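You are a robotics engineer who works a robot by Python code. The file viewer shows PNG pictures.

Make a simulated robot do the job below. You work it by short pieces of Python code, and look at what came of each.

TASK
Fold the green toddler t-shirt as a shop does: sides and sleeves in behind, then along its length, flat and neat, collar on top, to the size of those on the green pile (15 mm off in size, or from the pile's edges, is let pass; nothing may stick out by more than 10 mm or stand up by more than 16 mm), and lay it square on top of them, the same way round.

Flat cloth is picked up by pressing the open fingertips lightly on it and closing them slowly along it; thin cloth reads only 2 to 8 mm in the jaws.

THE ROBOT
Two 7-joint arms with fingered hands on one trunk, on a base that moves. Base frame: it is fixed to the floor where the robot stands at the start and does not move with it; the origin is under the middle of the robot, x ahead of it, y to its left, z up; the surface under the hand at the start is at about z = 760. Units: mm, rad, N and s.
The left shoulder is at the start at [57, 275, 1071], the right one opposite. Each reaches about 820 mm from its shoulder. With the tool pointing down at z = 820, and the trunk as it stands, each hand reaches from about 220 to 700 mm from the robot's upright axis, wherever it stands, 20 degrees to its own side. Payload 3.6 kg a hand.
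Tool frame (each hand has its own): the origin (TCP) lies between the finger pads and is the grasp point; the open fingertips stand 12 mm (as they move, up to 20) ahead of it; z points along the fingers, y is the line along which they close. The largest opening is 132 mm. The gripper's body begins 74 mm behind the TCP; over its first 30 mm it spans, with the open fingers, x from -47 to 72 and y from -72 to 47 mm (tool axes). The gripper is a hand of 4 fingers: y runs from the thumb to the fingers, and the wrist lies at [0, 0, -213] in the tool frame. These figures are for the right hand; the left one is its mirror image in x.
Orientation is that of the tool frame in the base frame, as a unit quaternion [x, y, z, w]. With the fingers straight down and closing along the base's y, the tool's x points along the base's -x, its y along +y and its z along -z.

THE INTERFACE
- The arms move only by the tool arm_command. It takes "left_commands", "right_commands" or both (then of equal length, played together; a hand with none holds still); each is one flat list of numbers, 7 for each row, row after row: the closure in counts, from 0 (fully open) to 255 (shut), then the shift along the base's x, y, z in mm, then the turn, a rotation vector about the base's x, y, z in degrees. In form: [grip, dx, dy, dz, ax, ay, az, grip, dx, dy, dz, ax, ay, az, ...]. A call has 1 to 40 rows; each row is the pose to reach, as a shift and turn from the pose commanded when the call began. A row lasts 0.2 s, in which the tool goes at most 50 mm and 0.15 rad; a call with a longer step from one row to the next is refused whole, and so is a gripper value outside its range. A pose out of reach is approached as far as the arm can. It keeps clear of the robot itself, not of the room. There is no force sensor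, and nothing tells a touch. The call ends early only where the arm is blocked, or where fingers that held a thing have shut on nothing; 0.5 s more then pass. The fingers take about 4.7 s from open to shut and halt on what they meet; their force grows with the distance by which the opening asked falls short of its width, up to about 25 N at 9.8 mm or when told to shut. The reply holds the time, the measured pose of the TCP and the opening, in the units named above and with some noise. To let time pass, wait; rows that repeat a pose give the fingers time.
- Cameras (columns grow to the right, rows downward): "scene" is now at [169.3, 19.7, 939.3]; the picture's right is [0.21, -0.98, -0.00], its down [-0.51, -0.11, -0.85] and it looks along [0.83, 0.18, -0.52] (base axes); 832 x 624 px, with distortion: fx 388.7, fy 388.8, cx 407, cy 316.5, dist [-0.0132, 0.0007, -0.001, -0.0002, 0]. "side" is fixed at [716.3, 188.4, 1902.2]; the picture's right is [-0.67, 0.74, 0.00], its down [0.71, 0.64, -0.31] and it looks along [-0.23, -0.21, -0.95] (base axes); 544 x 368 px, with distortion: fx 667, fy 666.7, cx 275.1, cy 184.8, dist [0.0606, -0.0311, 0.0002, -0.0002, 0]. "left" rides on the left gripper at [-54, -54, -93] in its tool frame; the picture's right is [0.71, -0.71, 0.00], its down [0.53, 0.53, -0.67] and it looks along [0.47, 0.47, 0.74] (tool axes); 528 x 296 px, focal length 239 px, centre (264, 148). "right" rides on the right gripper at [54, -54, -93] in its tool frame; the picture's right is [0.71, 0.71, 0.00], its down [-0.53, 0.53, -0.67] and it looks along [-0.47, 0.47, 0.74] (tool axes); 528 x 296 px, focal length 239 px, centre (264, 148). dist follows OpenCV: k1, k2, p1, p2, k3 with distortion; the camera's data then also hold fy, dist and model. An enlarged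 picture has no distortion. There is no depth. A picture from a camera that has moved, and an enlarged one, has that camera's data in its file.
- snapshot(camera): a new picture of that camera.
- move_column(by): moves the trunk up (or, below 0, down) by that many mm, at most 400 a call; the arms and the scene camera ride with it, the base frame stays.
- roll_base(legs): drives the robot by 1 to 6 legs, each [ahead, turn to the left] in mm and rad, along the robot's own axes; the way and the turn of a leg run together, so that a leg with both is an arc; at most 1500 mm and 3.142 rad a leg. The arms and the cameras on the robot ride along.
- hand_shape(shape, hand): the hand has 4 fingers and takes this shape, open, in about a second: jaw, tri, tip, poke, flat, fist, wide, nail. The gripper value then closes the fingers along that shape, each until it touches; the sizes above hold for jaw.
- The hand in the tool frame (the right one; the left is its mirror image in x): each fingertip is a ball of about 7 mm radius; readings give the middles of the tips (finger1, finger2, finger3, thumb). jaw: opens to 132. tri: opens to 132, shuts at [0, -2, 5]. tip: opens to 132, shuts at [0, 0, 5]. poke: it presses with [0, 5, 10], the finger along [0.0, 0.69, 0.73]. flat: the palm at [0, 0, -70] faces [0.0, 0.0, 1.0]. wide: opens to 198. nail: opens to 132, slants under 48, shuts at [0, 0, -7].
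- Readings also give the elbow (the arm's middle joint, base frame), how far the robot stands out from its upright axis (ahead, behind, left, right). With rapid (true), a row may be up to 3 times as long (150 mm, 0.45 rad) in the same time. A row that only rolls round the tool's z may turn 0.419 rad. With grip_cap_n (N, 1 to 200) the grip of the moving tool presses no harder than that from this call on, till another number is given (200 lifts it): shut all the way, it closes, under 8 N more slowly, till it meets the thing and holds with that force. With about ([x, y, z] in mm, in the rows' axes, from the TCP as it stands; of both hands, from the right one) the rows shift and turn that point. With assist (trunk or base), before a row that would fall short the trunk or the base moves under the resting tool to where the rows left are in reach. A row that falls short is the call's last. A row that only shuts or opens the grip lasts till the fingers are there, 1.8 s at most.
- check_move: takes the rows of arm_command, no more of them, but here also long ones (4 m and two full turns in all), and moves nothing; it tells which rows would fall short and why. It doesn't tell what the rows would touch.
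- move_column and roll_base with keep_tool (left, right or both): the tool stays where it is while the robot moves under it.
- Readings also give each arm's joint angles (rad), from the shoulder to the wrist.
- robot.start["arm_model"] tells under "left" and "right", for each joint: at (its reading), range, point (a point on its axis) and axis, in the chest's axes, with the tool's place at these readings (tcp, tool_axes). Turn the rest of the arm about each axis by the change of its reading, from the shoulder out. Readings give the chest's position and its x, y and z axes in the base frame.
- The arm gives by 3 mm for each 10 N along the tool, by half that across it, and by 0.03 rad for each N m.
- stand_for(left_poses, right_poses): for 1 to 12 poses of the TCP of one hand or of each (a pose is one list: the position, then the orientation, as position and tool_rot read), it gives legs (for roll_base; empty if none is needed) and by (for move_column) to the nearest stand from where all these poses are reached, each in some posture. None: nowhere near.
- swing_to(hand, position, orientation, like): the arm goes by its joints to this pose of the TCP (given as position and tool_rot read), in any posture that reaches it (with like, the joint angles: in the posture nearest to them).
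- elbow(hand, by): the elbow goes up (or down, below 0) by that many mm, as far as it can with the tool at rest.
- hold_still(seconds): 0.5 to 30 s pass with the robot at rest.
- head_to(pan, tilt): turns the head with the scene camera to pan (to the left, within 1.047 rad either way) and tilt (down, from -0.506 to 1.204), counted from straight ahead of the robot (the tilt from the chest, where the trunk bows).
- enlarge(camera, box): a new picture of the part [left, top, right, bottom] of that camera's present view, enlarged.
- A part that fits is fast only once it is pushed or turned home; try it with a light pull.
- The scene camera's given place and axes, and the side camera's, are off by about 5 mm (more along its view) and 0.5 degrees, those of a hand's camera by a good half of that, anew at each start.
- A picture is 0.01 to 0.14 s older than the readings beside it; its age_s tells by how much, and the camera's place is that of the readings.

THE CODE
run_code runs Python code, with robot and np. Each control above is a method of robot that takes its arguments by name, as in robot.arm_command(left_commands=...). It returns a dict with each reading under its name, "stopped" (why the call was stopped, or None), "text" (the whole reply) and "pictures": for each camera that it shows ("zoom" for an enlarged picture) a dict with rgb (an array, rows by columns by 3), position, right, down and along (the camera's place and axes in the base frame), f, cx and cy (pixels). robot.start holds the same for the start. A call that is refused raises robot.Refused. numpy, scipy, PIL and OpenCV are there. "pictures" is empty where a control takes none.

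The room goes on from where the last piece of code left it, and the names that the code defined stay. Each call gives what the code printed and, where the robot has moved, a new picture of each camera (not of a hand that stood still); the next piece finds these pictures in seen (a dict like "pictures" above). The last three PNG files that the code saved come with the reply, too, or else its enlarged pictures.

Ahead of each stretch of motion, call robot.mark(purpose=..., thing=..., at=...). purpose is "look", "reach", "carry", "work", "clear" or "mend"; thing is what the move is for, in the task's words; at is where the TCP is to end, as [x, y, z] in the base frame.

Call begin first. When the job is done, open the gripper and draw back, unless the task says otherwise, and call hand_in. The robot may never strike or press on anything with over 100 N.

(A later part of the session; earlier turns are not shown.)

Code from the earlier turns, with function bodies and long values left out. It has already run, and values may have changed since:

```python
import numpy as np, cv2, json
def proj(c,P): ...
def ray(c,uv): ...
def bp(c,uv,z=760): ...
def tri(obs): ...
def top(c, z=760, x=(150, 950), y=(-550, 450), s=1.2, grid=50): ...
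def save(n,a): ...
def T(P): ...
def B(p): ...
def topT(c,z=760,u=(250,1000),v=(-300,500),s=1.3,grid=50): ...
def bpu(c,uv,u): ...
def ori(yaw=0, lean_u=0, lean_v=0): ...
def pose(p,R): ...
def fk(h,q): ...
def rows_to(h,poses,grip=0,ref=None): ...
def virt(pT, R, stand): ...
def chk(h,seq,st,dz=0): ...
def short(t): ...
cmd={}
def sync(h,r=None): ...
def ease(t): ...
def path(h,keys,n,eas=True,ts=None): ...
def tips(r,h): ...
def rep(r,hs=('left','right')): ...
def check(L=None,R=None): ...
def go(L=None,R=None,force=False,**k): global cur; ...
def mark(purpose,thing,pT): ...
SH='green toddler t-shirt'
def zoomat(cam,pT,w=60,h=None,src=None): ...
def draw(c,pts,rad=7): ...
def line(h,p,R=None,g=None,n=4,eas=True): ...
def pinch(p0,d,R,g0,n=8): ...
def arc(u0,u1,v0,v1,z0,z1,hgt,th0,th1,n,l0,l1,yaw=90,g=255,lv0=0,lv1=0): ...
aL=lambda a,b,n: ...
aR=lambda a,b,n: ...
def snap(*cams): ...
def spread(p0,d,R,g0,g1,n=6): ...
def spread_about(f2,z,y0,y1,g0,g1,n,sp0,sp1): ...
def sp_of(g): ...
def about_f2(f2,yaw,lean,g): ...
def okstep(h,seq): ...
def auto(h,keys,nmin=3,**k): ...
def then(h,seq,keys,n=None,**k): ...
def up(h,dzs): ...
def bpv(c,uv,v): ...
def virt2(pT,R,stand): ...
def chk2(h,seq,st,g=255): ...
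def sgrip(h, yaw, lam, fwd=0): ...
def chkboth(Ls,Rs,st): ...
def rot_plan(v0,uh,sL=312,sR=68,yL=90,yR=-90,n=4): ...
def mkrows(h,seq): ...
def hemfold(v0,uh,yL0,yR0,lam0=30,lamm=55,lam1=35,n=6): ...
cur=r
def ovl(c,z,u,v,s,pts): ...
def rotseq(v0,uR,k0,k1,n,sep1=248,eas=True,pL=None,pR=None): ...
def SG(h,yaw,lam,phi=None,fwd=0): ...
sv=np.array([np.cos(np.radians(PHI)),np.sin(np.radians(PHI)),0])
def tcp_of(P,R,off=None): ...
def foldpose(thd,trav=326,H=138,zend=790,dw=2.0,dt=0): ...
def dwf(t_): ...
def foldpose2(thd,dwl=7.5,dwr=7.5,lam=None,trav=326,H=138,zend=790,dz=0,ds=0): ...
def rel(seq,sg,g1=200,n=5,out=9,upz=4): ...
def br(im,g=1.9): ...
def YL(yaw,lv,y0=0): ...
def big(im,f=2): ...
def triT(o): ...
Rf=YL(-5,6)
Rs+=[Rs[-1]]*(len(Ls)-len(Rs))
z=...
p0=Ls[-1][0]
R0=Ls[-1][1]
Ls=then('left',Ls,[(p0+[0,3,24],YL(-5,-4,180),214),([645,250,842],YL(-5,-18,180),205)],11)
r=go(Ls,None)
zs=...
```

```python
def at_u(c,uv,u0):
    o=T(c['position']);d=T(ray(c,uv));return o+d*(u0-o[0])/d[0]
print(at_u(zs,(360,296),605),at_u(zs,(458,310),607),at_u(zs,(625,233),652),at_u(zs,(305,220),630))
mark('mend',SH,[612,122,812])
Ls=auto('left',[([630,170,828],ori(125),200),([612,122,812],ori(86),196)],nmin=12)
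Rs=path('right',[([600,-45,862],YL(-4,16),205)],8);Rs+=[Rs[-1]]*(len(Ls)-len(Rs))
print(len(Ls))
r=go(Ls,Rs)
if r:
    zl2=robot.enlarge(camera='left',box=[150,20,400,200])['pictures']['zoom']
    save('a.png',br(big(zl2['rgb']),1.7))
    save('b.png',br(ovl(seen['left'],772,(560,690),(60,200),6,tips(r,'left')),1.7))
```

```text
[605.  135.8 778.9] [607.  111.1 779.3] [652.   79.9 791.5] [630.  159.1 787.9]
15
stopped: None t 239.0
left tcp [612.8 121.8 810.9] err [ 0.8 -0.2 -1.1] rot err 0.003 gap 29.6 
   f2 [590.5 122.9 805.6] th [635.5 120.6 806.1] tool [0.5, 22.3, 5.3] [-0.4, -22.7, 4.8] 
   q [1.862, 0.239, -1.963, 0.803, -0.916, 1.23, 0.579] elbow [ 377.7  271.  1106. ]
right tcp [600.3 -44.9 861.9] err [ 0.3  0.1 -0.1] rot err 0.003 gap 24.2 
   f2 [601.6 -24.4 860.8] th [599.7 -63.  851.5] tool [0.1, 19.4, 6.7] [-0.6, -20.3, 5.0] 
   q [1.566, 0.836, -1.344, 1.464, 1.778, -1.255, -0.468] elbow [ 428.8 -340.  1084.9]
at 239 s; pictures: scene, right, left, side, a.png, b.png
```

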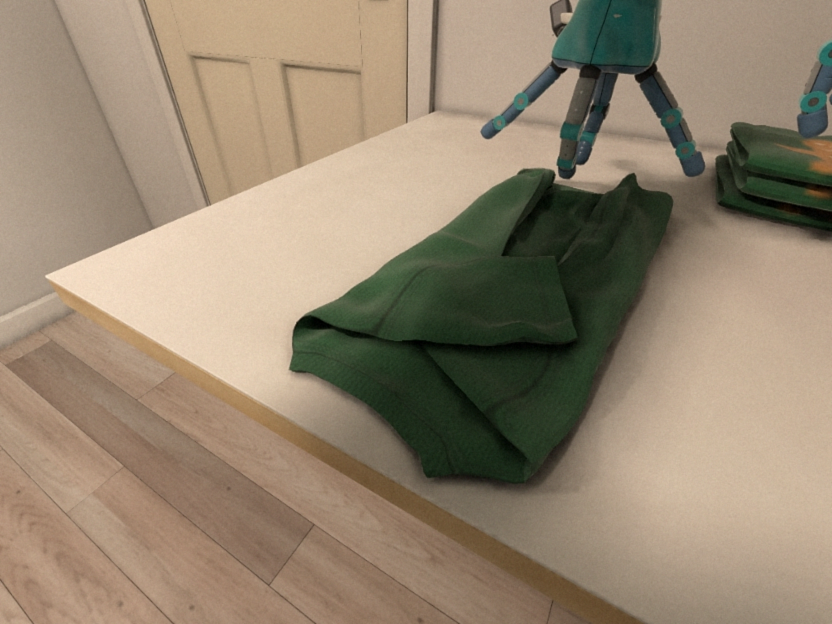

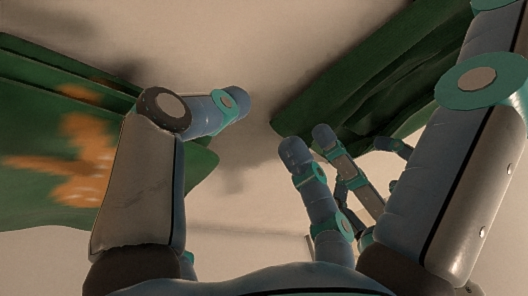

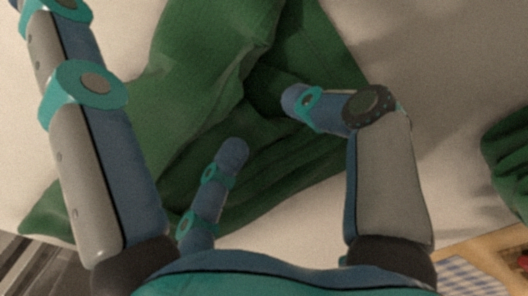

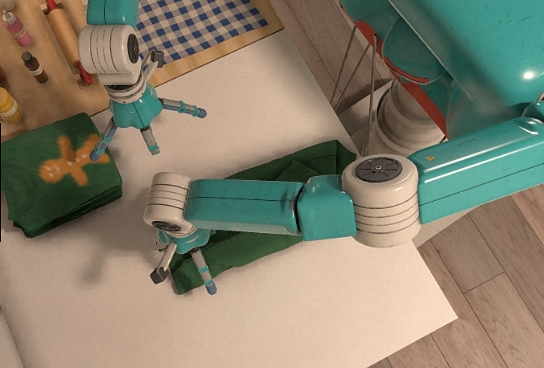

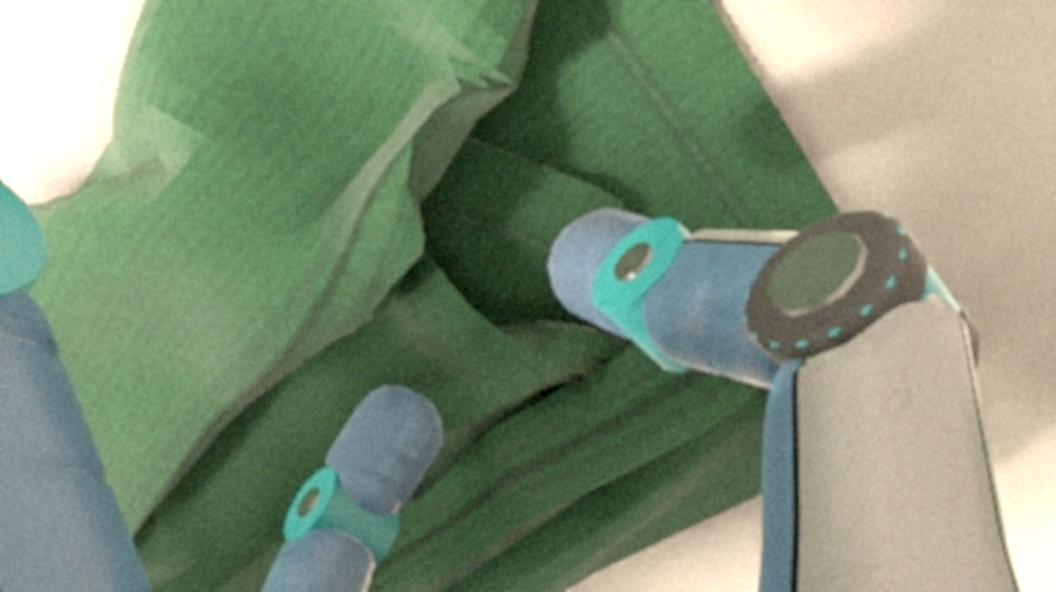

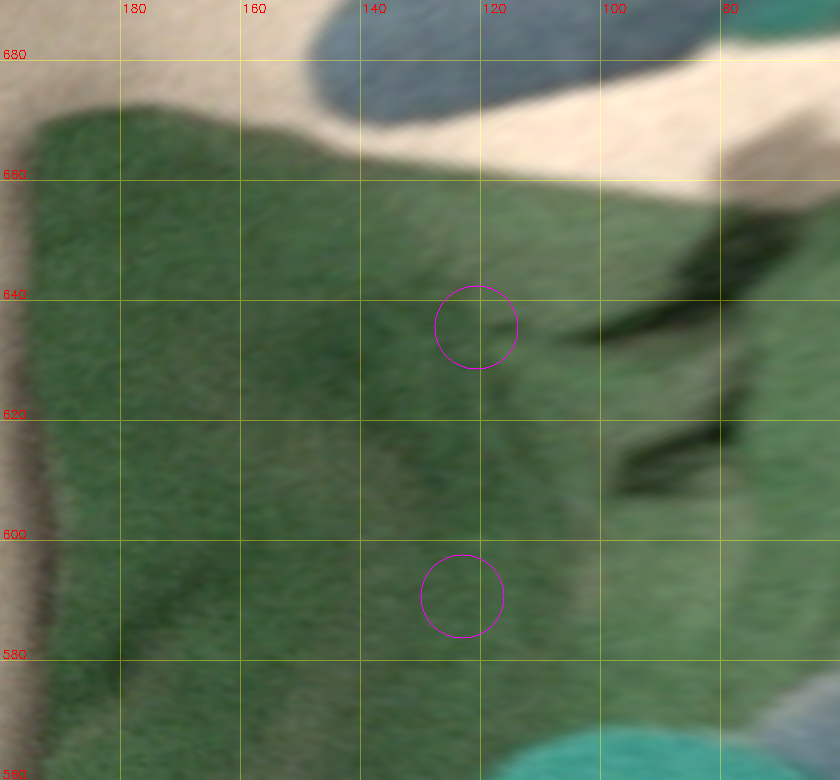

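```python
save('b.png',br(ovl(zl2,774,(560,690),(60,200),6,tips(cur,'left')),1.7))
print(T(bp(zl2,(215,128),778)),T(bp(zl2,(250,165),778)),T(bp(zl2,(300,92),766)),T(bp(zl2,(240,72),765)))
```

```text
[606.9 131.6 778. ] [602.9 111.2 778. ] [633.7 113.3 766. ] [624.5 134.9 765. ]
at 239 s; pictures: b.png
```

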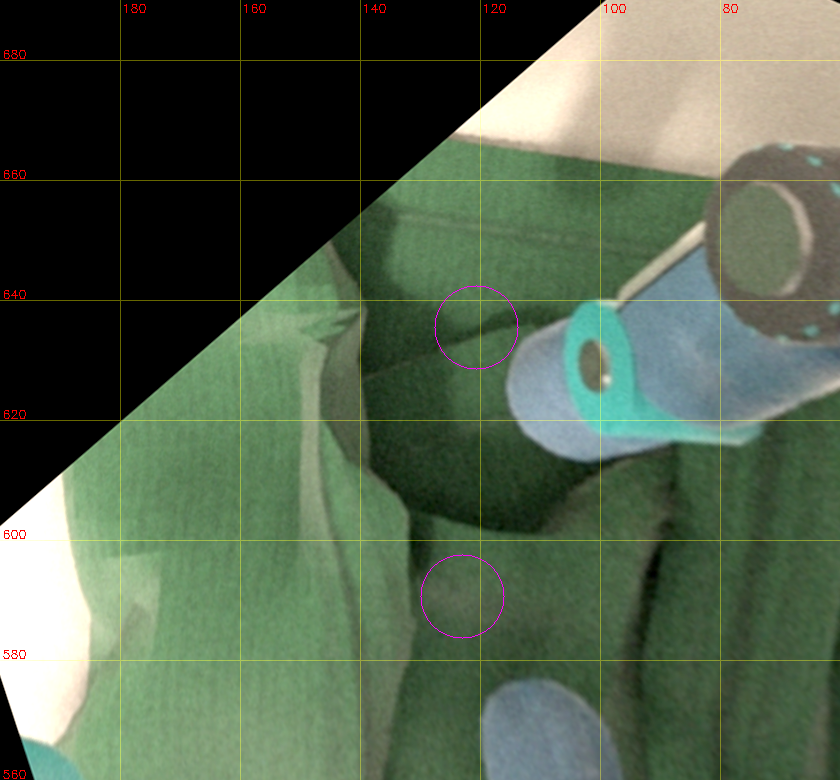

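```python
for lu,lv in ((-4,0),(-4,-5),(-3,-6)):
    Rd=ori(86,lu,lv)
    print(lu,lv,check([(np.array([598,124,790.]),Rd,196),(np.array([598,124,776.]),Rd,196),(np.array([634,121,776.]),Rd,196)],None)[:200])
print(check(None,[(np.array([520,20,850.]),ori(-40),225),(np.array([462,128,820.]),ori(-94),225),(np.array([462,128,779.]),ori(-94),225)])[:200])
print(check(None,[(np.array([520,20,850.]),ori(40),225),(np.array([462,128,820.]),ori(86),225),(np.array([462,128,779.]),ori(86),225)])[:200])
```

```text
-4 0 left hand would fall short: row 3 (row 3: the arm is stretched; short by 12.0 mm and 0.0 rad; the last pose is in reach with the trunk moved by -50.0 mm; with assist the robot looks for a place from w
-4 -5 left hand would fall short: row 3 (row 3: the arm is stretched; short by 7.0 mm and 0.0 rad; the last pose is in reach with the trunk moved by -50.0 mm; with assist the robot looks for a place from wh
-3 -6 every row is in reach
every row is in reach
every row is in reach
at 239 s; pictures: scene, side
```

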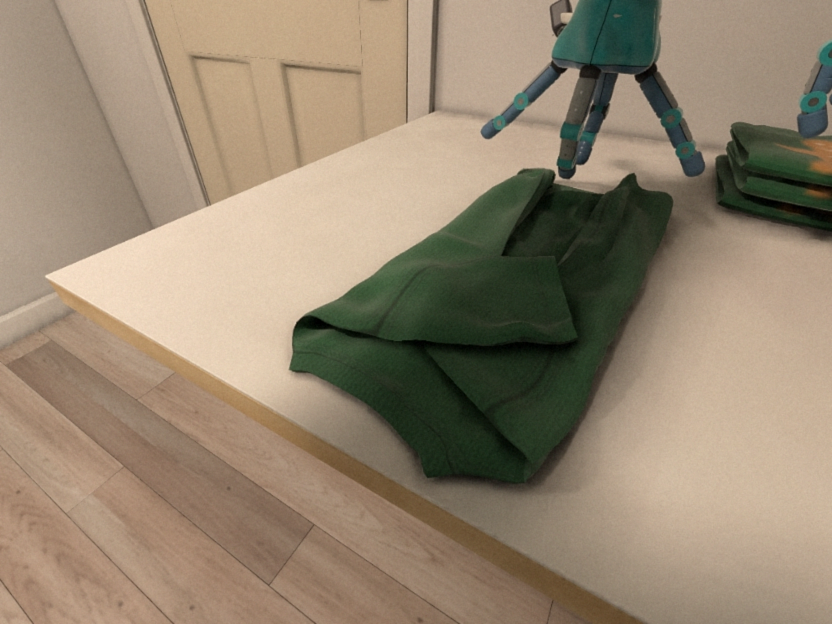

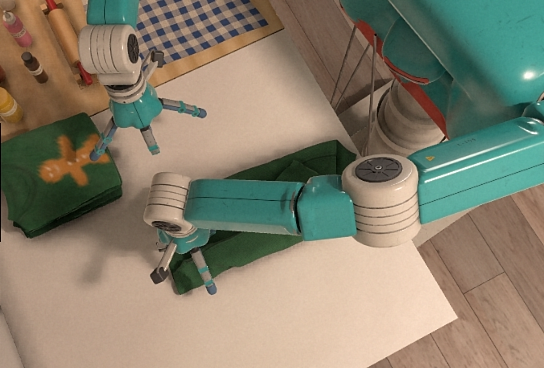

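```python
Rd=ori(86,0.5)
p0=np.array([587.5,122,774.8])
mark('mend',SH,p0)
Ls=path('left',[(p0+[1,0,20],Rd,166),(p0,Rd,166)],8,ts=[0.55,1])
r=go(Ls,None)
zl2=robot.enlarge(camera='left',box=[120,0,420,240])['pictures']['zoom']
save('a.png',br(big(zl2['rgb']),1.7))
```

```text
stopped: None t 240.8
left tcp [588.9 121.8 775.5] err [ 1.4 -0.2  0.7] rot err 0.002 gap 47.2 
   f2 [559.5 123.6 770.3] th [618.7 120.  770.7] tool [0.2, 29.5, 4.9] [-0.2, -29.9, 5.1] 
   q [1.854, 0.288, -2.0, 1.005, -0.967, 1.087, 0.698] elbow [ 378.5  286.1 1107.1]
at 241 s; pictures: scene, left, side, a.png
```

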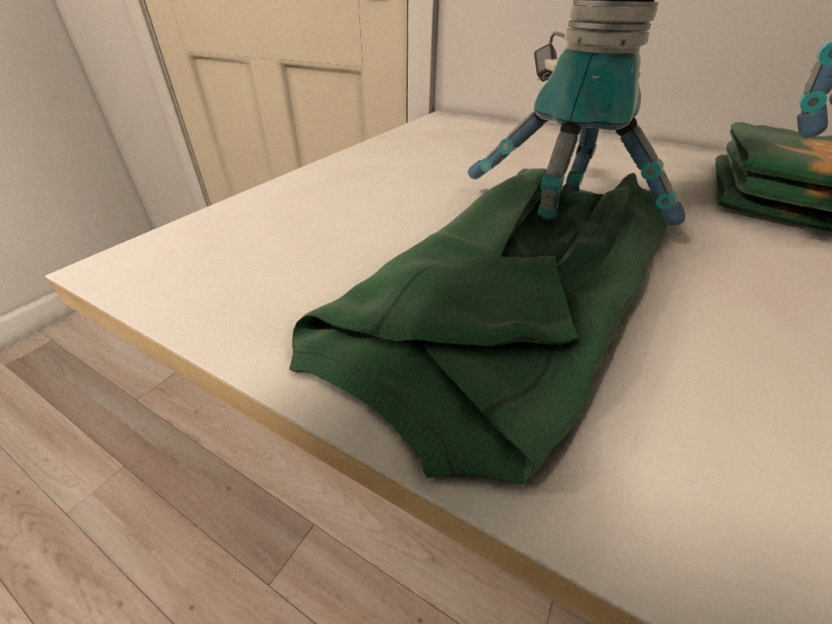

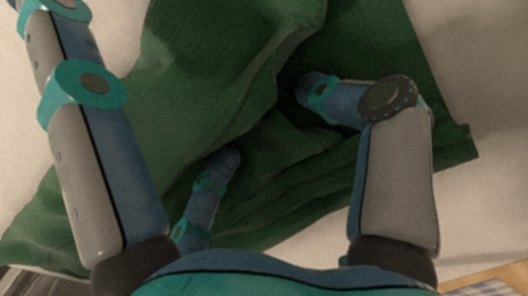

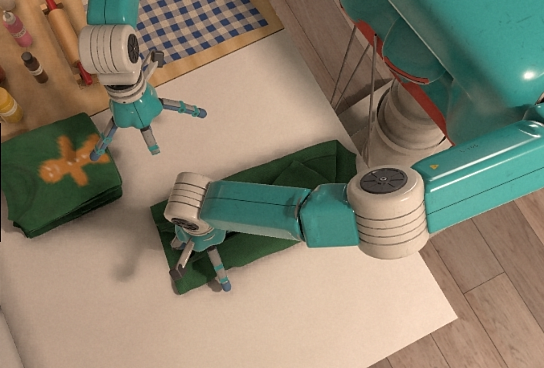

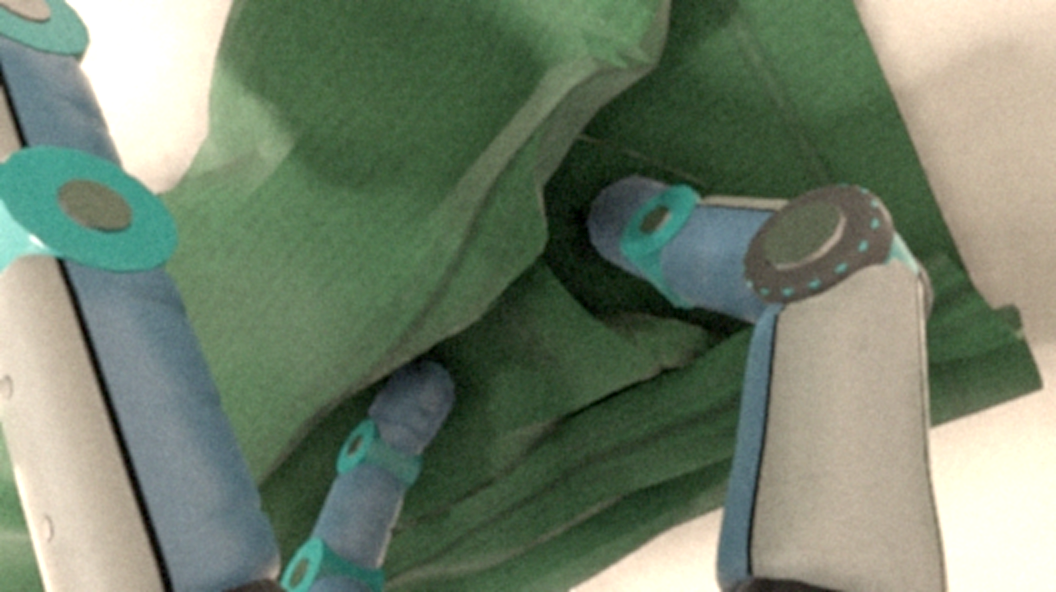

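```python
dv=np.array([np.cos(np.radians(-4)),np.sin(np.radians(-4)),0])
mark('mend',SH,cmd['left'][0]+16*dv)
Ls=spread(cmd['left'][0]+[0,0,0.4],16*dv,Rd,166,104,8)
r=go(Ls,None)
zl2=robot.enlarge(camera='left',box=[120,0,420,240])['pictures']['zoom']
save('a.png',br(big(zl2['rgb']),1.7))
save('b.png',br(zoomat('scene',[600,120,778],w=110)['rgb'],1.5))
```

```text
stopped: None t 242.8
left tcp [604.1 120.4 775.4] err [ 0.6 -0.5  0.2] rot err 0.005 gap 66.3 
   f2 [565.1 123.1 771.1] th [641.7 117.3 771. ] tool [-0.1, 39.1, 4.1] [0.5, -37.7, 4.6] 
   q [1.819, 0.237, -1.983, 0.86, -0.951, 1.147, 0.625] elbow [ 379.7  274.8 1092. ]
at 243 s; pictures: scene, left, side, a.png, b.png
```

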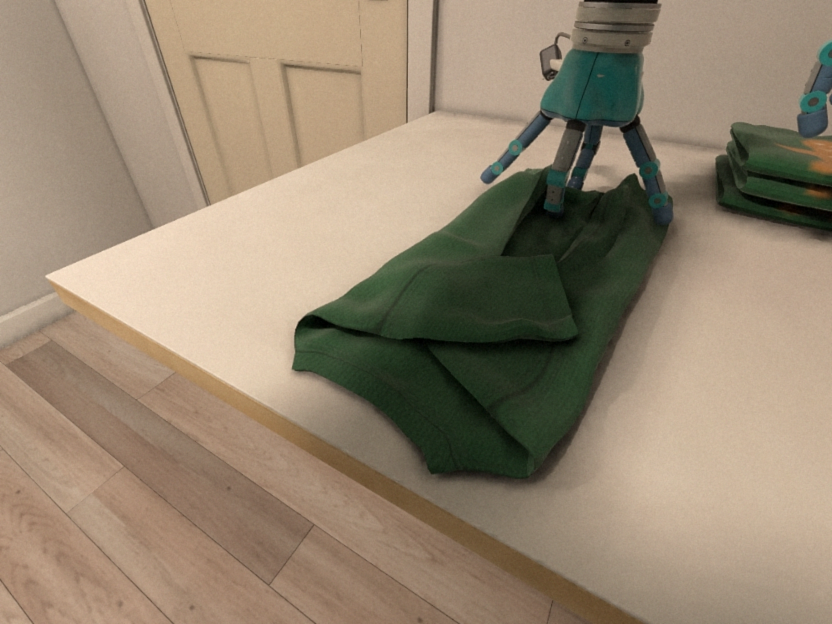

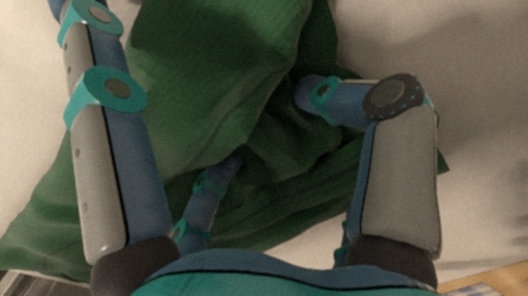

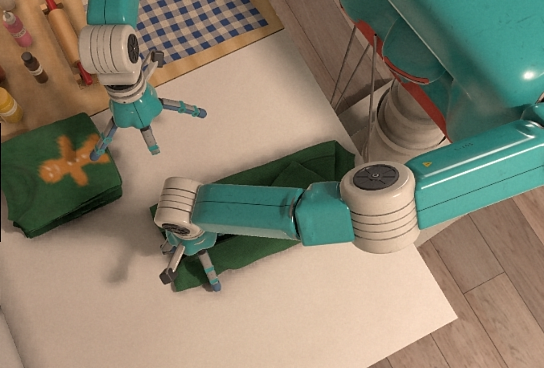

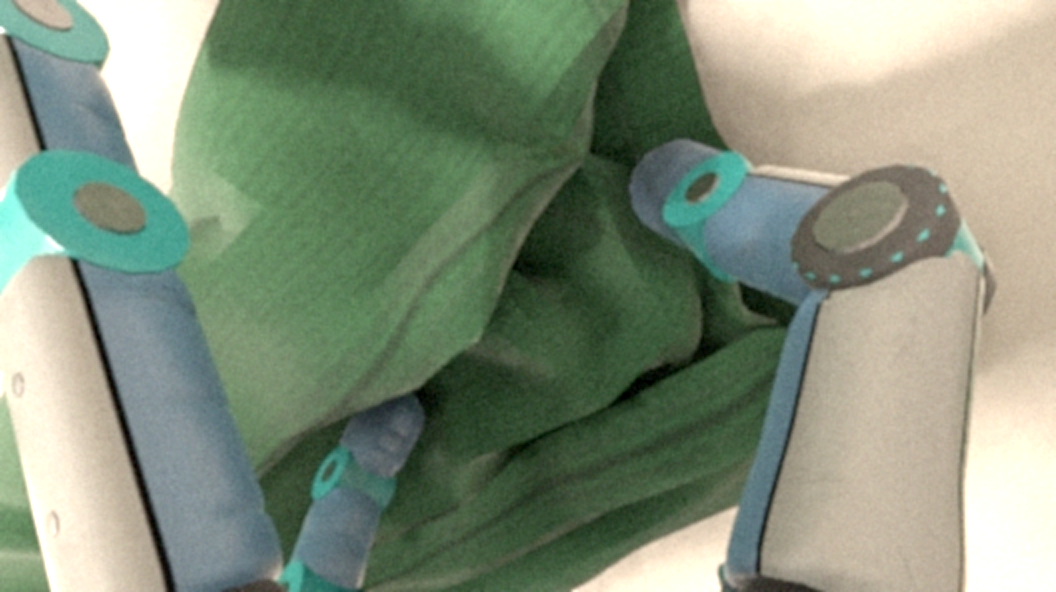

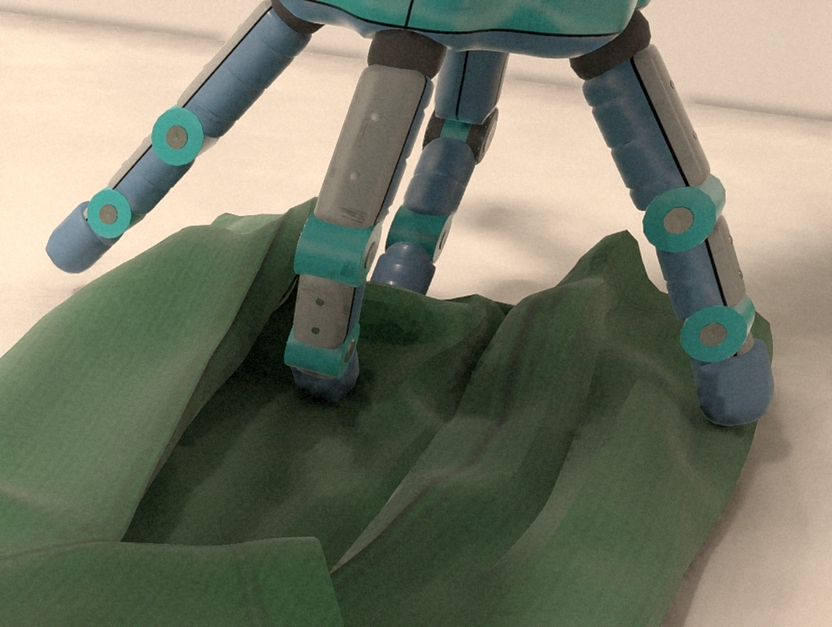

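```python
Ls=spread(cmd['left'][0]+[0,0,0.2],6.5*dv,Rd,104,88,5)
r=go(Ls,None)
zl2=robot.enlarge(camera='left',box=[120,0,420,240])['pictures']['zoom']
save('a.png',br(big(zl2['rgb']),1.7))
```

```text
stopped: None t 245.2
left tcp [610.7 120.3 774.9] err [ 0.8 -0.1 -0.5] rot err 0.004 gap 93.2 
   f2 [552.7 125.  770.6] th [660.9 117.1 770. ] tool [-0.6, 58.2, 4.0] [-0.4, -50.2, 5.1] 
   q [1.805, 0.215, -1.976, 0.799, -0.949, 1.169, 0.595] elbow [ 379.3  269.4 1085. ]
at 245 s; pictures: scene, left, side, a.png
```

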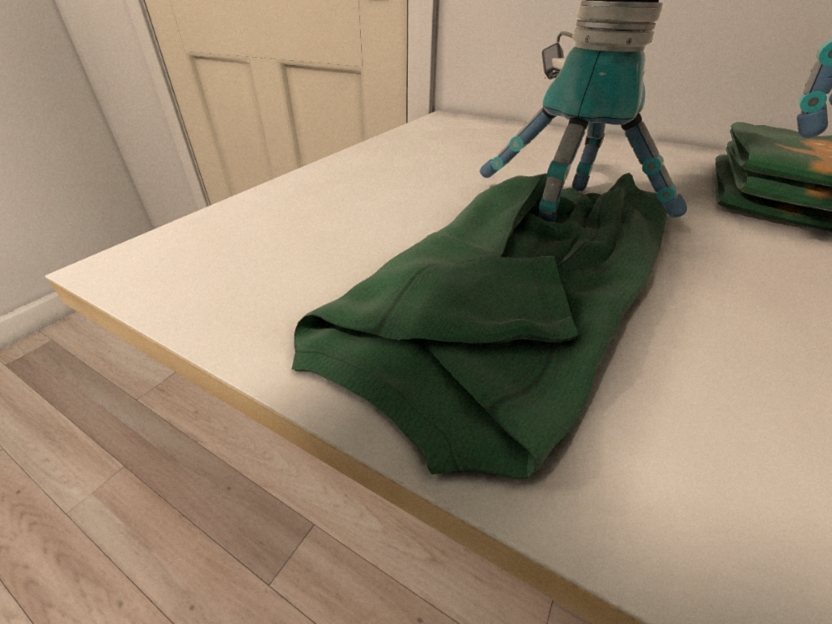

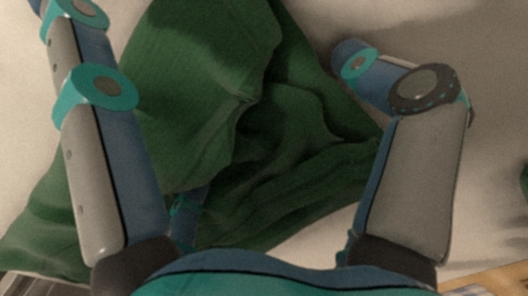

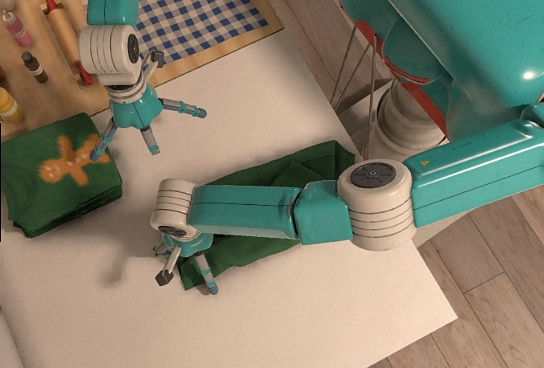

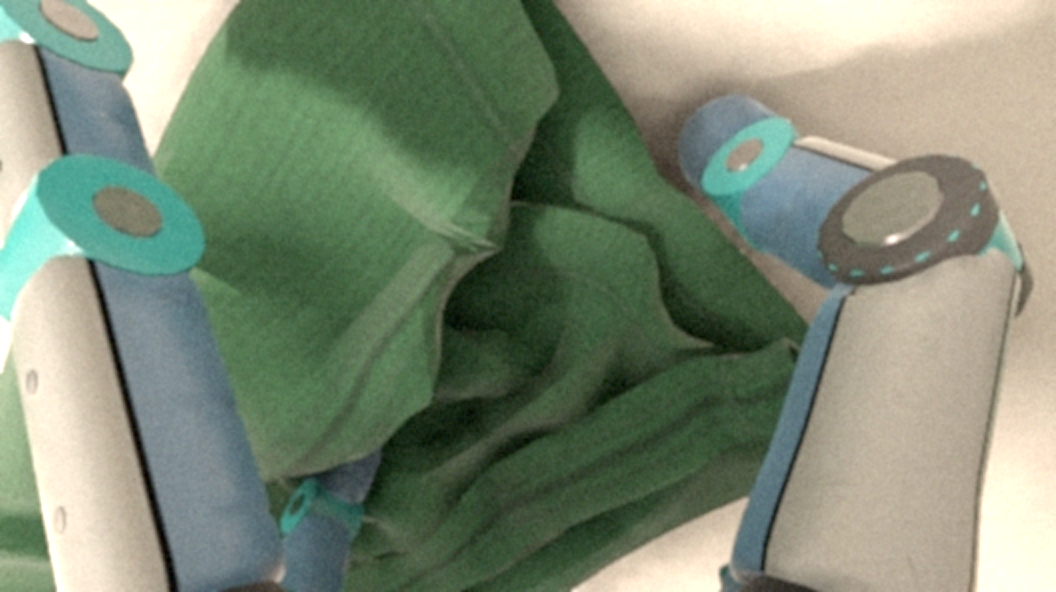

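```python
mark('mend',SH,[640,245,842])
p0=cmd['left'][0]
Ls=path('left',[(p0+12*dv,Rd,88)],4)
Ls+=[(Ls[-1][0]+[0,0,z_],Rd,88) for z_ in (3,10,24)]
Ls=then('left',Ls,[([622,160,828],ori(115,0,-6),130),([635,250,842],SG('left',180,18),190)],17)
print(okstep('left',Ls))
r=go(Ls,None)
if r:
    zs=zoomat('scene',[590,120,778],w=120)
    save('b.png',br(zs['rgb'],1.5))
    zd=zoomat('side',[570,130,775],w=95)
    save('a.png',br(topT(zd,772,u=(430,700),v=(10,240),s=3.6,grid=20),1.5))
```

```text
True
stopped: None t 250.5
left tcp [636.5 250.4 840.9] err [ 1.5  0.4 -1.1] rot err 0.005 gap 33.9 
   f2 [634.6 226.4 843. ] th [638.8 270.8 829.3] tool [0.0, 23.5, 5.4] [0.7, -23.1, 4.7] 
   q [1.808, 0.578, -2.033, 0.819, -0.559, 1.203, 1.684] elbow [ 368.4  377.6 1118.9]
at 250 s; pictures: scene, left, side, b.png, a.png
```

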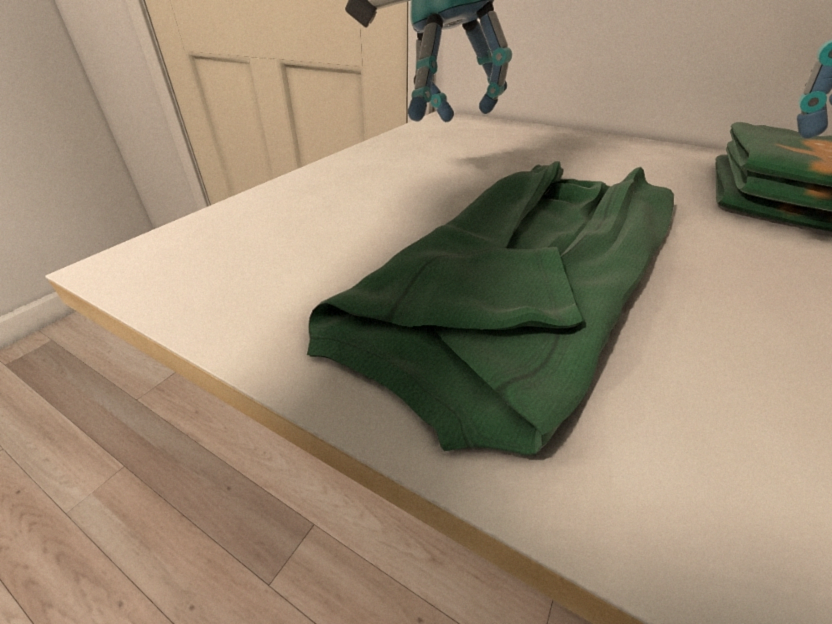

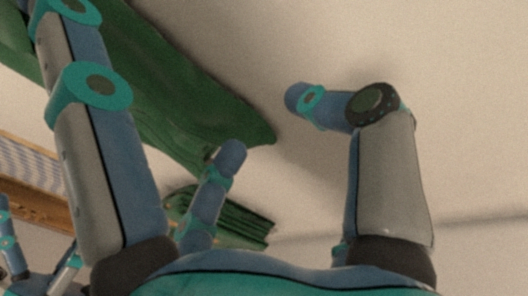

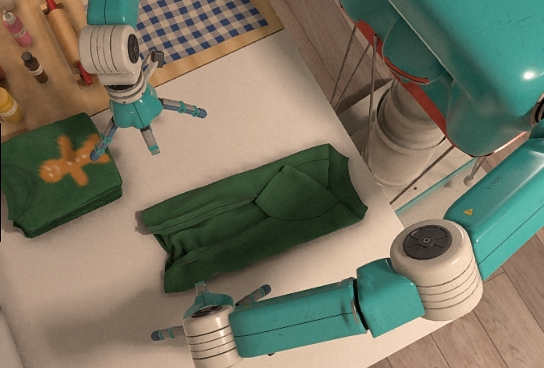

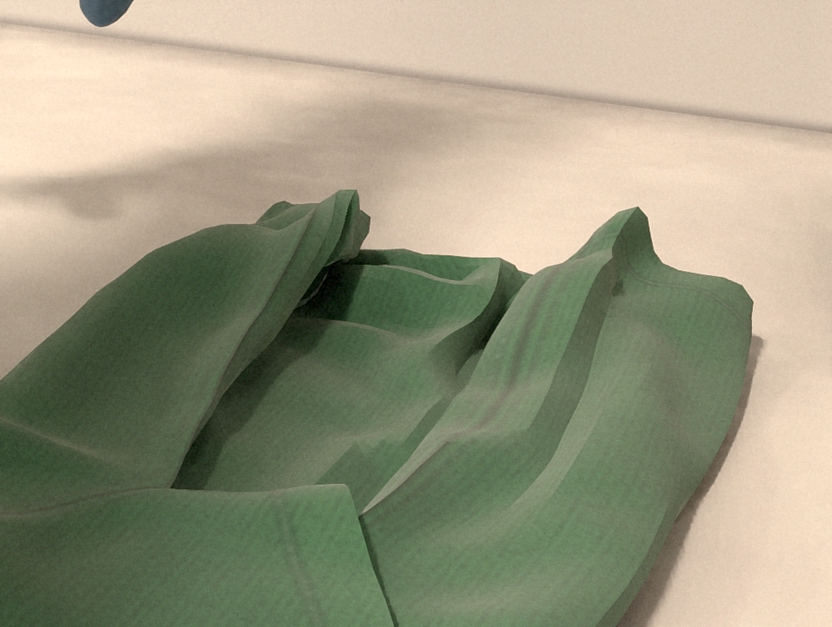

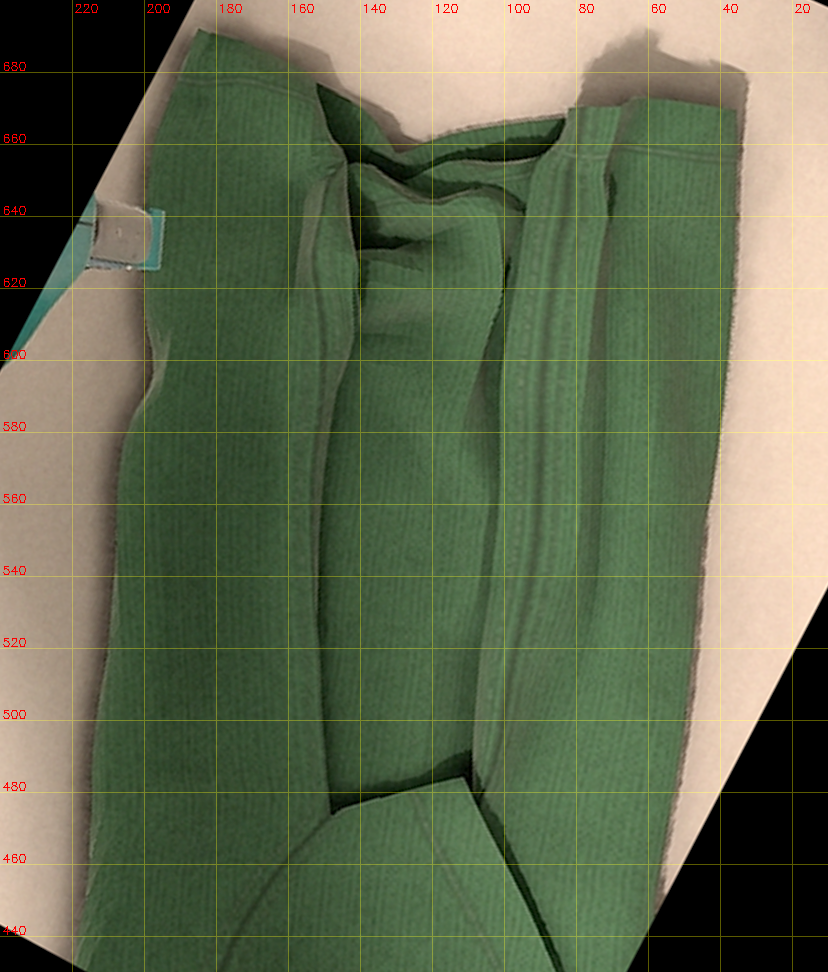

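```python
RLd=ori(86,10)
pl=np.array([663,118,777.6]);pr=np.array([440,134.5,776.6]);RRd=ori(-5)
mark('mend',SH,pl)
n=22
Ls=path('left',[([655,165,828],ori(118,6,-6),205),(pl+[0,1,26],RLd,215),(pl,RLd,215)],n,ts=[0.45,0.78,1])
Rs=path('right',[([500,50,850],ori(-5,0,6),110),(pr+[0,0,30],RRd,30),(pr,RRd,30)],n,ts=[0.4,0.78,1])
print(okstep('left',Ls),okstep('right',Rs))
r=go(Ls,Rs)
if r:
    zl2=robot.enlarge(camera='left',box=[120,0,420,240])['pictures']['zoom']
    save('a.png',br(big(zl2['rgb']),1.7))
```

```text
True True
stopped: None t 255.4
left tcp [664.4 118.4 777.7] err [1.4 0.4 0.1] rot err 0.003 gap 21.1 
   f2 [647.7 119.5 769.9] th [682.9 117.4 775.5] tool [0.1, 17.8, 4.8] [-0.3, -17.9, 5.3] 
   q [1.751, 0.101, -1.991, 0.531, -0.993, 1.11, 0.504] elbow [ 374.8  241.4 1061. ]
right tcp [440.4 134.3 777.2] err [ 0.4 -0.2  0.6] rot err 0.004 gap 116.2 
   f2 [445.6 198.6 772.6] th [434.8  69.1 772.1] tool [0.4, 64.5, 4.9] [-0.1, -65.5, 4.8] 
   q [1.686, 0.216, -1.531, 1.415, 1.62, -1.311, 0.15] elbow [ 428.  -147.2 1063.1]
at 255 s; pictures: scene, right, left, side, a.png
```

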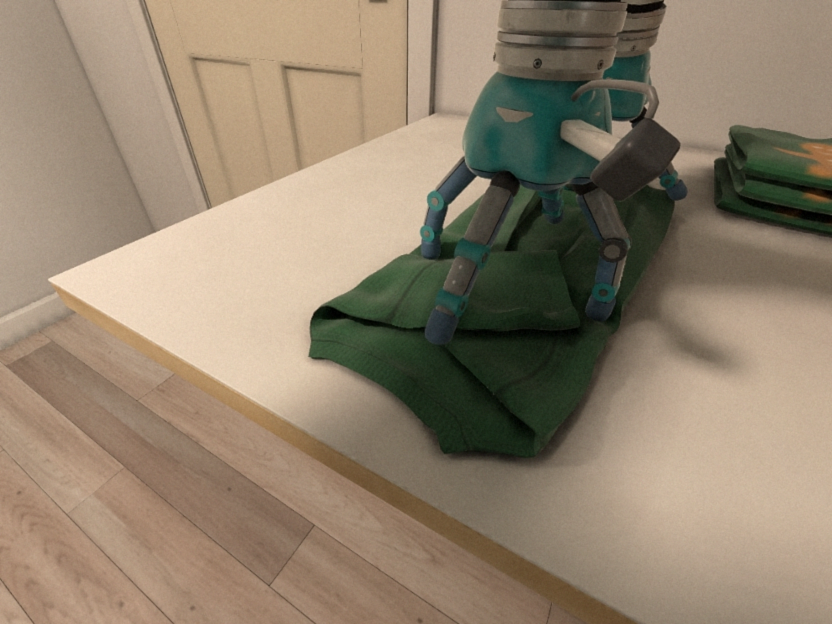

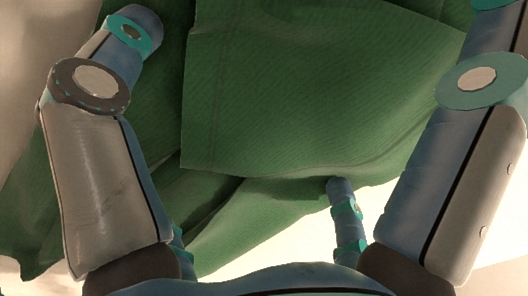

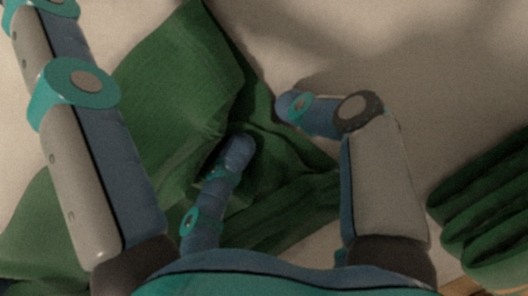

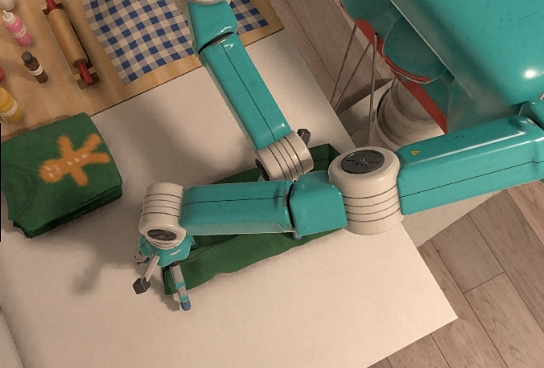

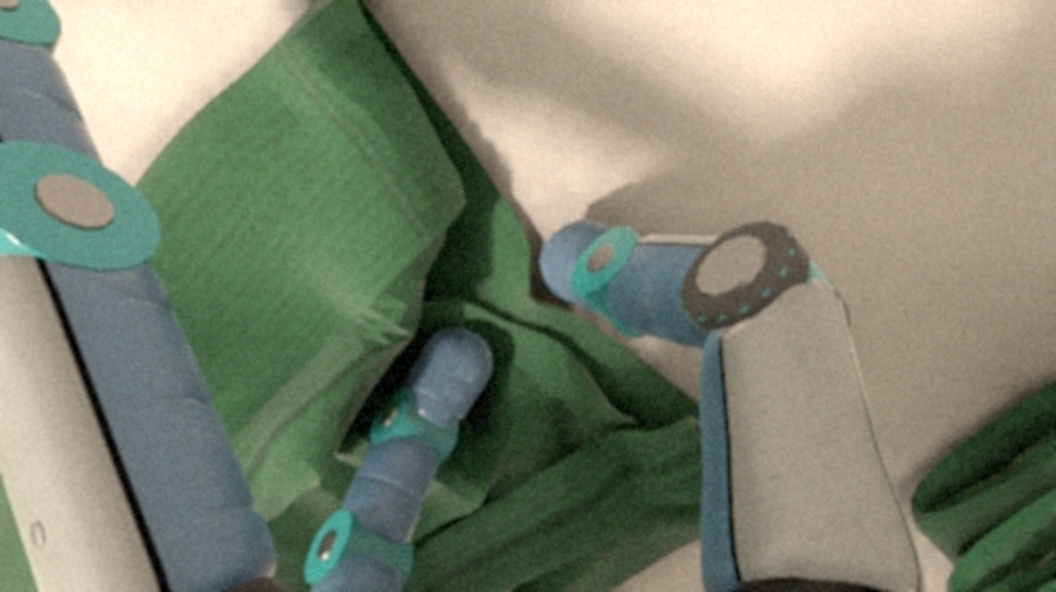

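```python
mark('mend',SH,pr-20*sv)
Ls=path('left',[(pl+[0,0,-0.8],RLd,215)],2);Ls+=[Ls[-1]]*5
Rs=path('right',[(pr+[0,0,-0.5],RRd,30),(pr-20*sv+[0,0,-0.5],RRd,30)],7,ts=[0.12,1])
r=go(Ls,Rs)
if r:
    zl2=robot.enlarge(camera='left',box=[120,0,420,240])['pictures']['zoom']
    save('a.png',br(big(zl2['rgb']),1.7))
```

```text
stopped: None t 257.3
left tcp [664.2 117.6 777.2] err [ 1.2 -0.4  0.4] rot err 0.003 gap 21.8 
   f2 [647.6 118.7 769.4] th [682.8 116.7 775.1] tool [0.1, 17.8, 4.8] [-0.3, -17.9, 5.3] 
   q [1.756, 0.105, -1.991, 0.538, -0.995, 1.11, 0.511] elbow [ 375.8  241.5 1061. ]
right tcp [420.5 136.  776.9] err [ 0.4 -0.2  0.8] rot err 0.004 gap 116.2 
   f2 [425.7 200.3 772.3] th [414.9  70.7 771.8] tool [0.4, 64.5, 4.9] [-0.1, -65.5, 4.8] 
   q [1.709, 0.215, -1.545, 1.478, 1.625, -1.295, 0.22] elbow [ 427.2 -144.4 1068.1]
at 257 s; pictures: scene, right, side, a.png
```

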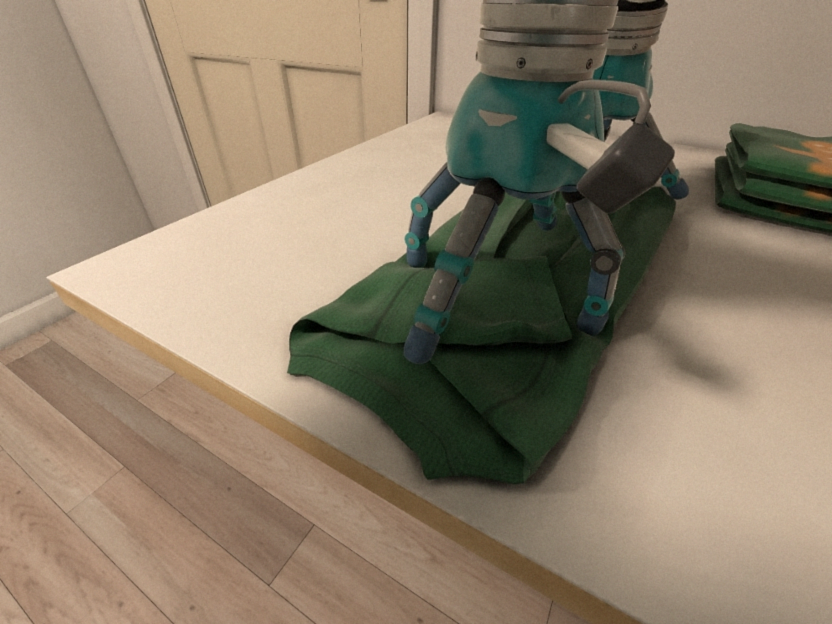

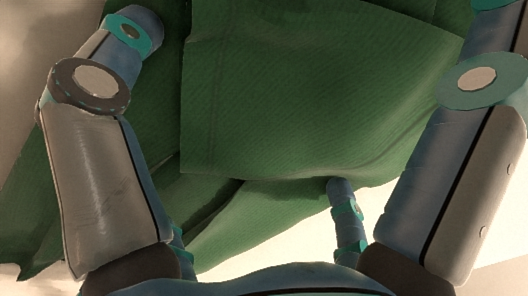

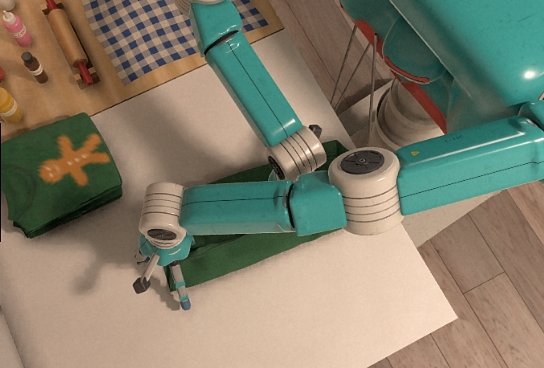

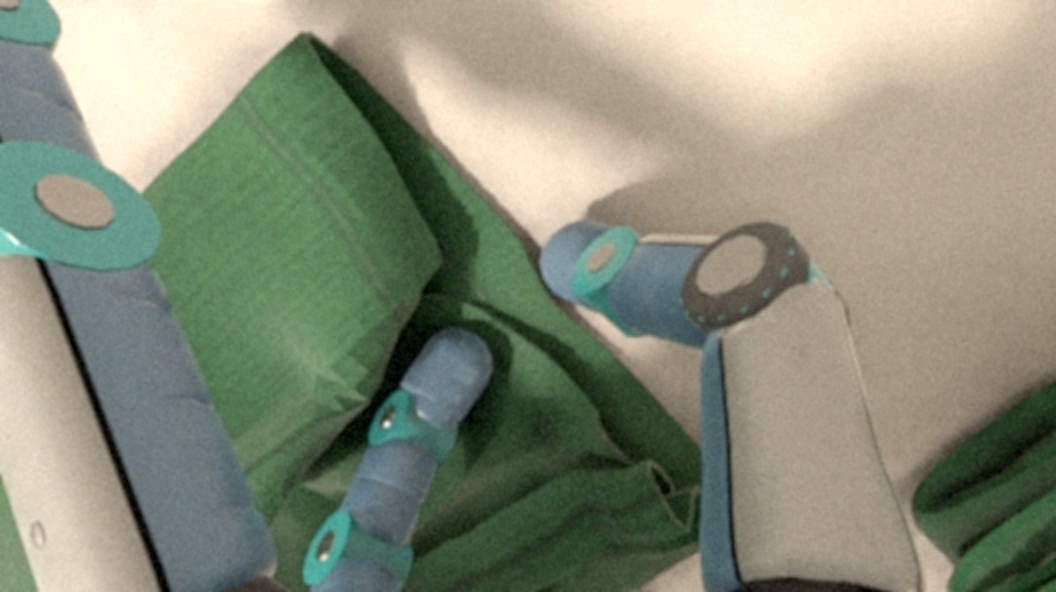

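```python
mark('reach',SH,[622,48,815])
Ls=up('left',[3,10,24]);Rs=up('right',[3,10,24])
Ls=then('left',Ls,[([655,165,828],ori(118,4,-8),200),([638,245,838],SG('left',180,18),186)],18)
Rs=then('right',Rs,[([500,95,835],ori(-5,0,4),90),([620,45,817],SG('right',0,10),186)],18)
Rs=Rs[:3]+[(p_,R_,30+156*(i+1)/18) for i,(p_,R_,g_) in enumerate(Rs[3:])]
print(okstep('left',Ls),okstep('right',Rs))
r=go(Ls,Rs)
if r:
    p=snap('left','right','side','scene')
    zd=zoomat('side',[480,130,770],w=150,src=p)
    save('a.png',br(topT(zd,770,u=(250,720),v=(-20,280),s=2.2,grid=20),1.5))
    save('b.png',br(zoomat('scene',[590,120,778],w=120,src=p)['rgb'],1.5))
    save('c.png',br(ovl(p['right'],770,(540,700),(-10,150),5,tips(r,'right')),1.5))
```

```text
True True
stopped: None t 262.0
left tcp [639.3 244.8 837.1] err [ 1.3 -0.2 -0.9] rot err 0.003 gap 35.1 
   f2 [637.8 219.4 840.3] th [640.8 266.8 825.1] tool [0.6, 25.2, 4.9] [-0.3, -24.7, 4.5] 
   q [1.791, 0.559, -2.016, 0.792, -0.571, 1.201, 1.686] elbow [ 369.7  373.6 1113. ]
right tcp [620.3  44.4 817.2] err [ 0.3 -0.6  0.2] rot err 0.004 gap 34.7 
   f2 [622.1  67.7 815.8] th [618.7  21.2 808.7] tool [0.1, 22.8, 5.4] [-0.3, -24.4, 4.4] 
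   q [1.613, 0.45, -1.419, 1.047, 1.735, -1.292, -0.48] elbow [ 442.6 -221.7 1063. ]
at 262 s; pictures: scene, right, left, side, a.png, b.png, c.png
```

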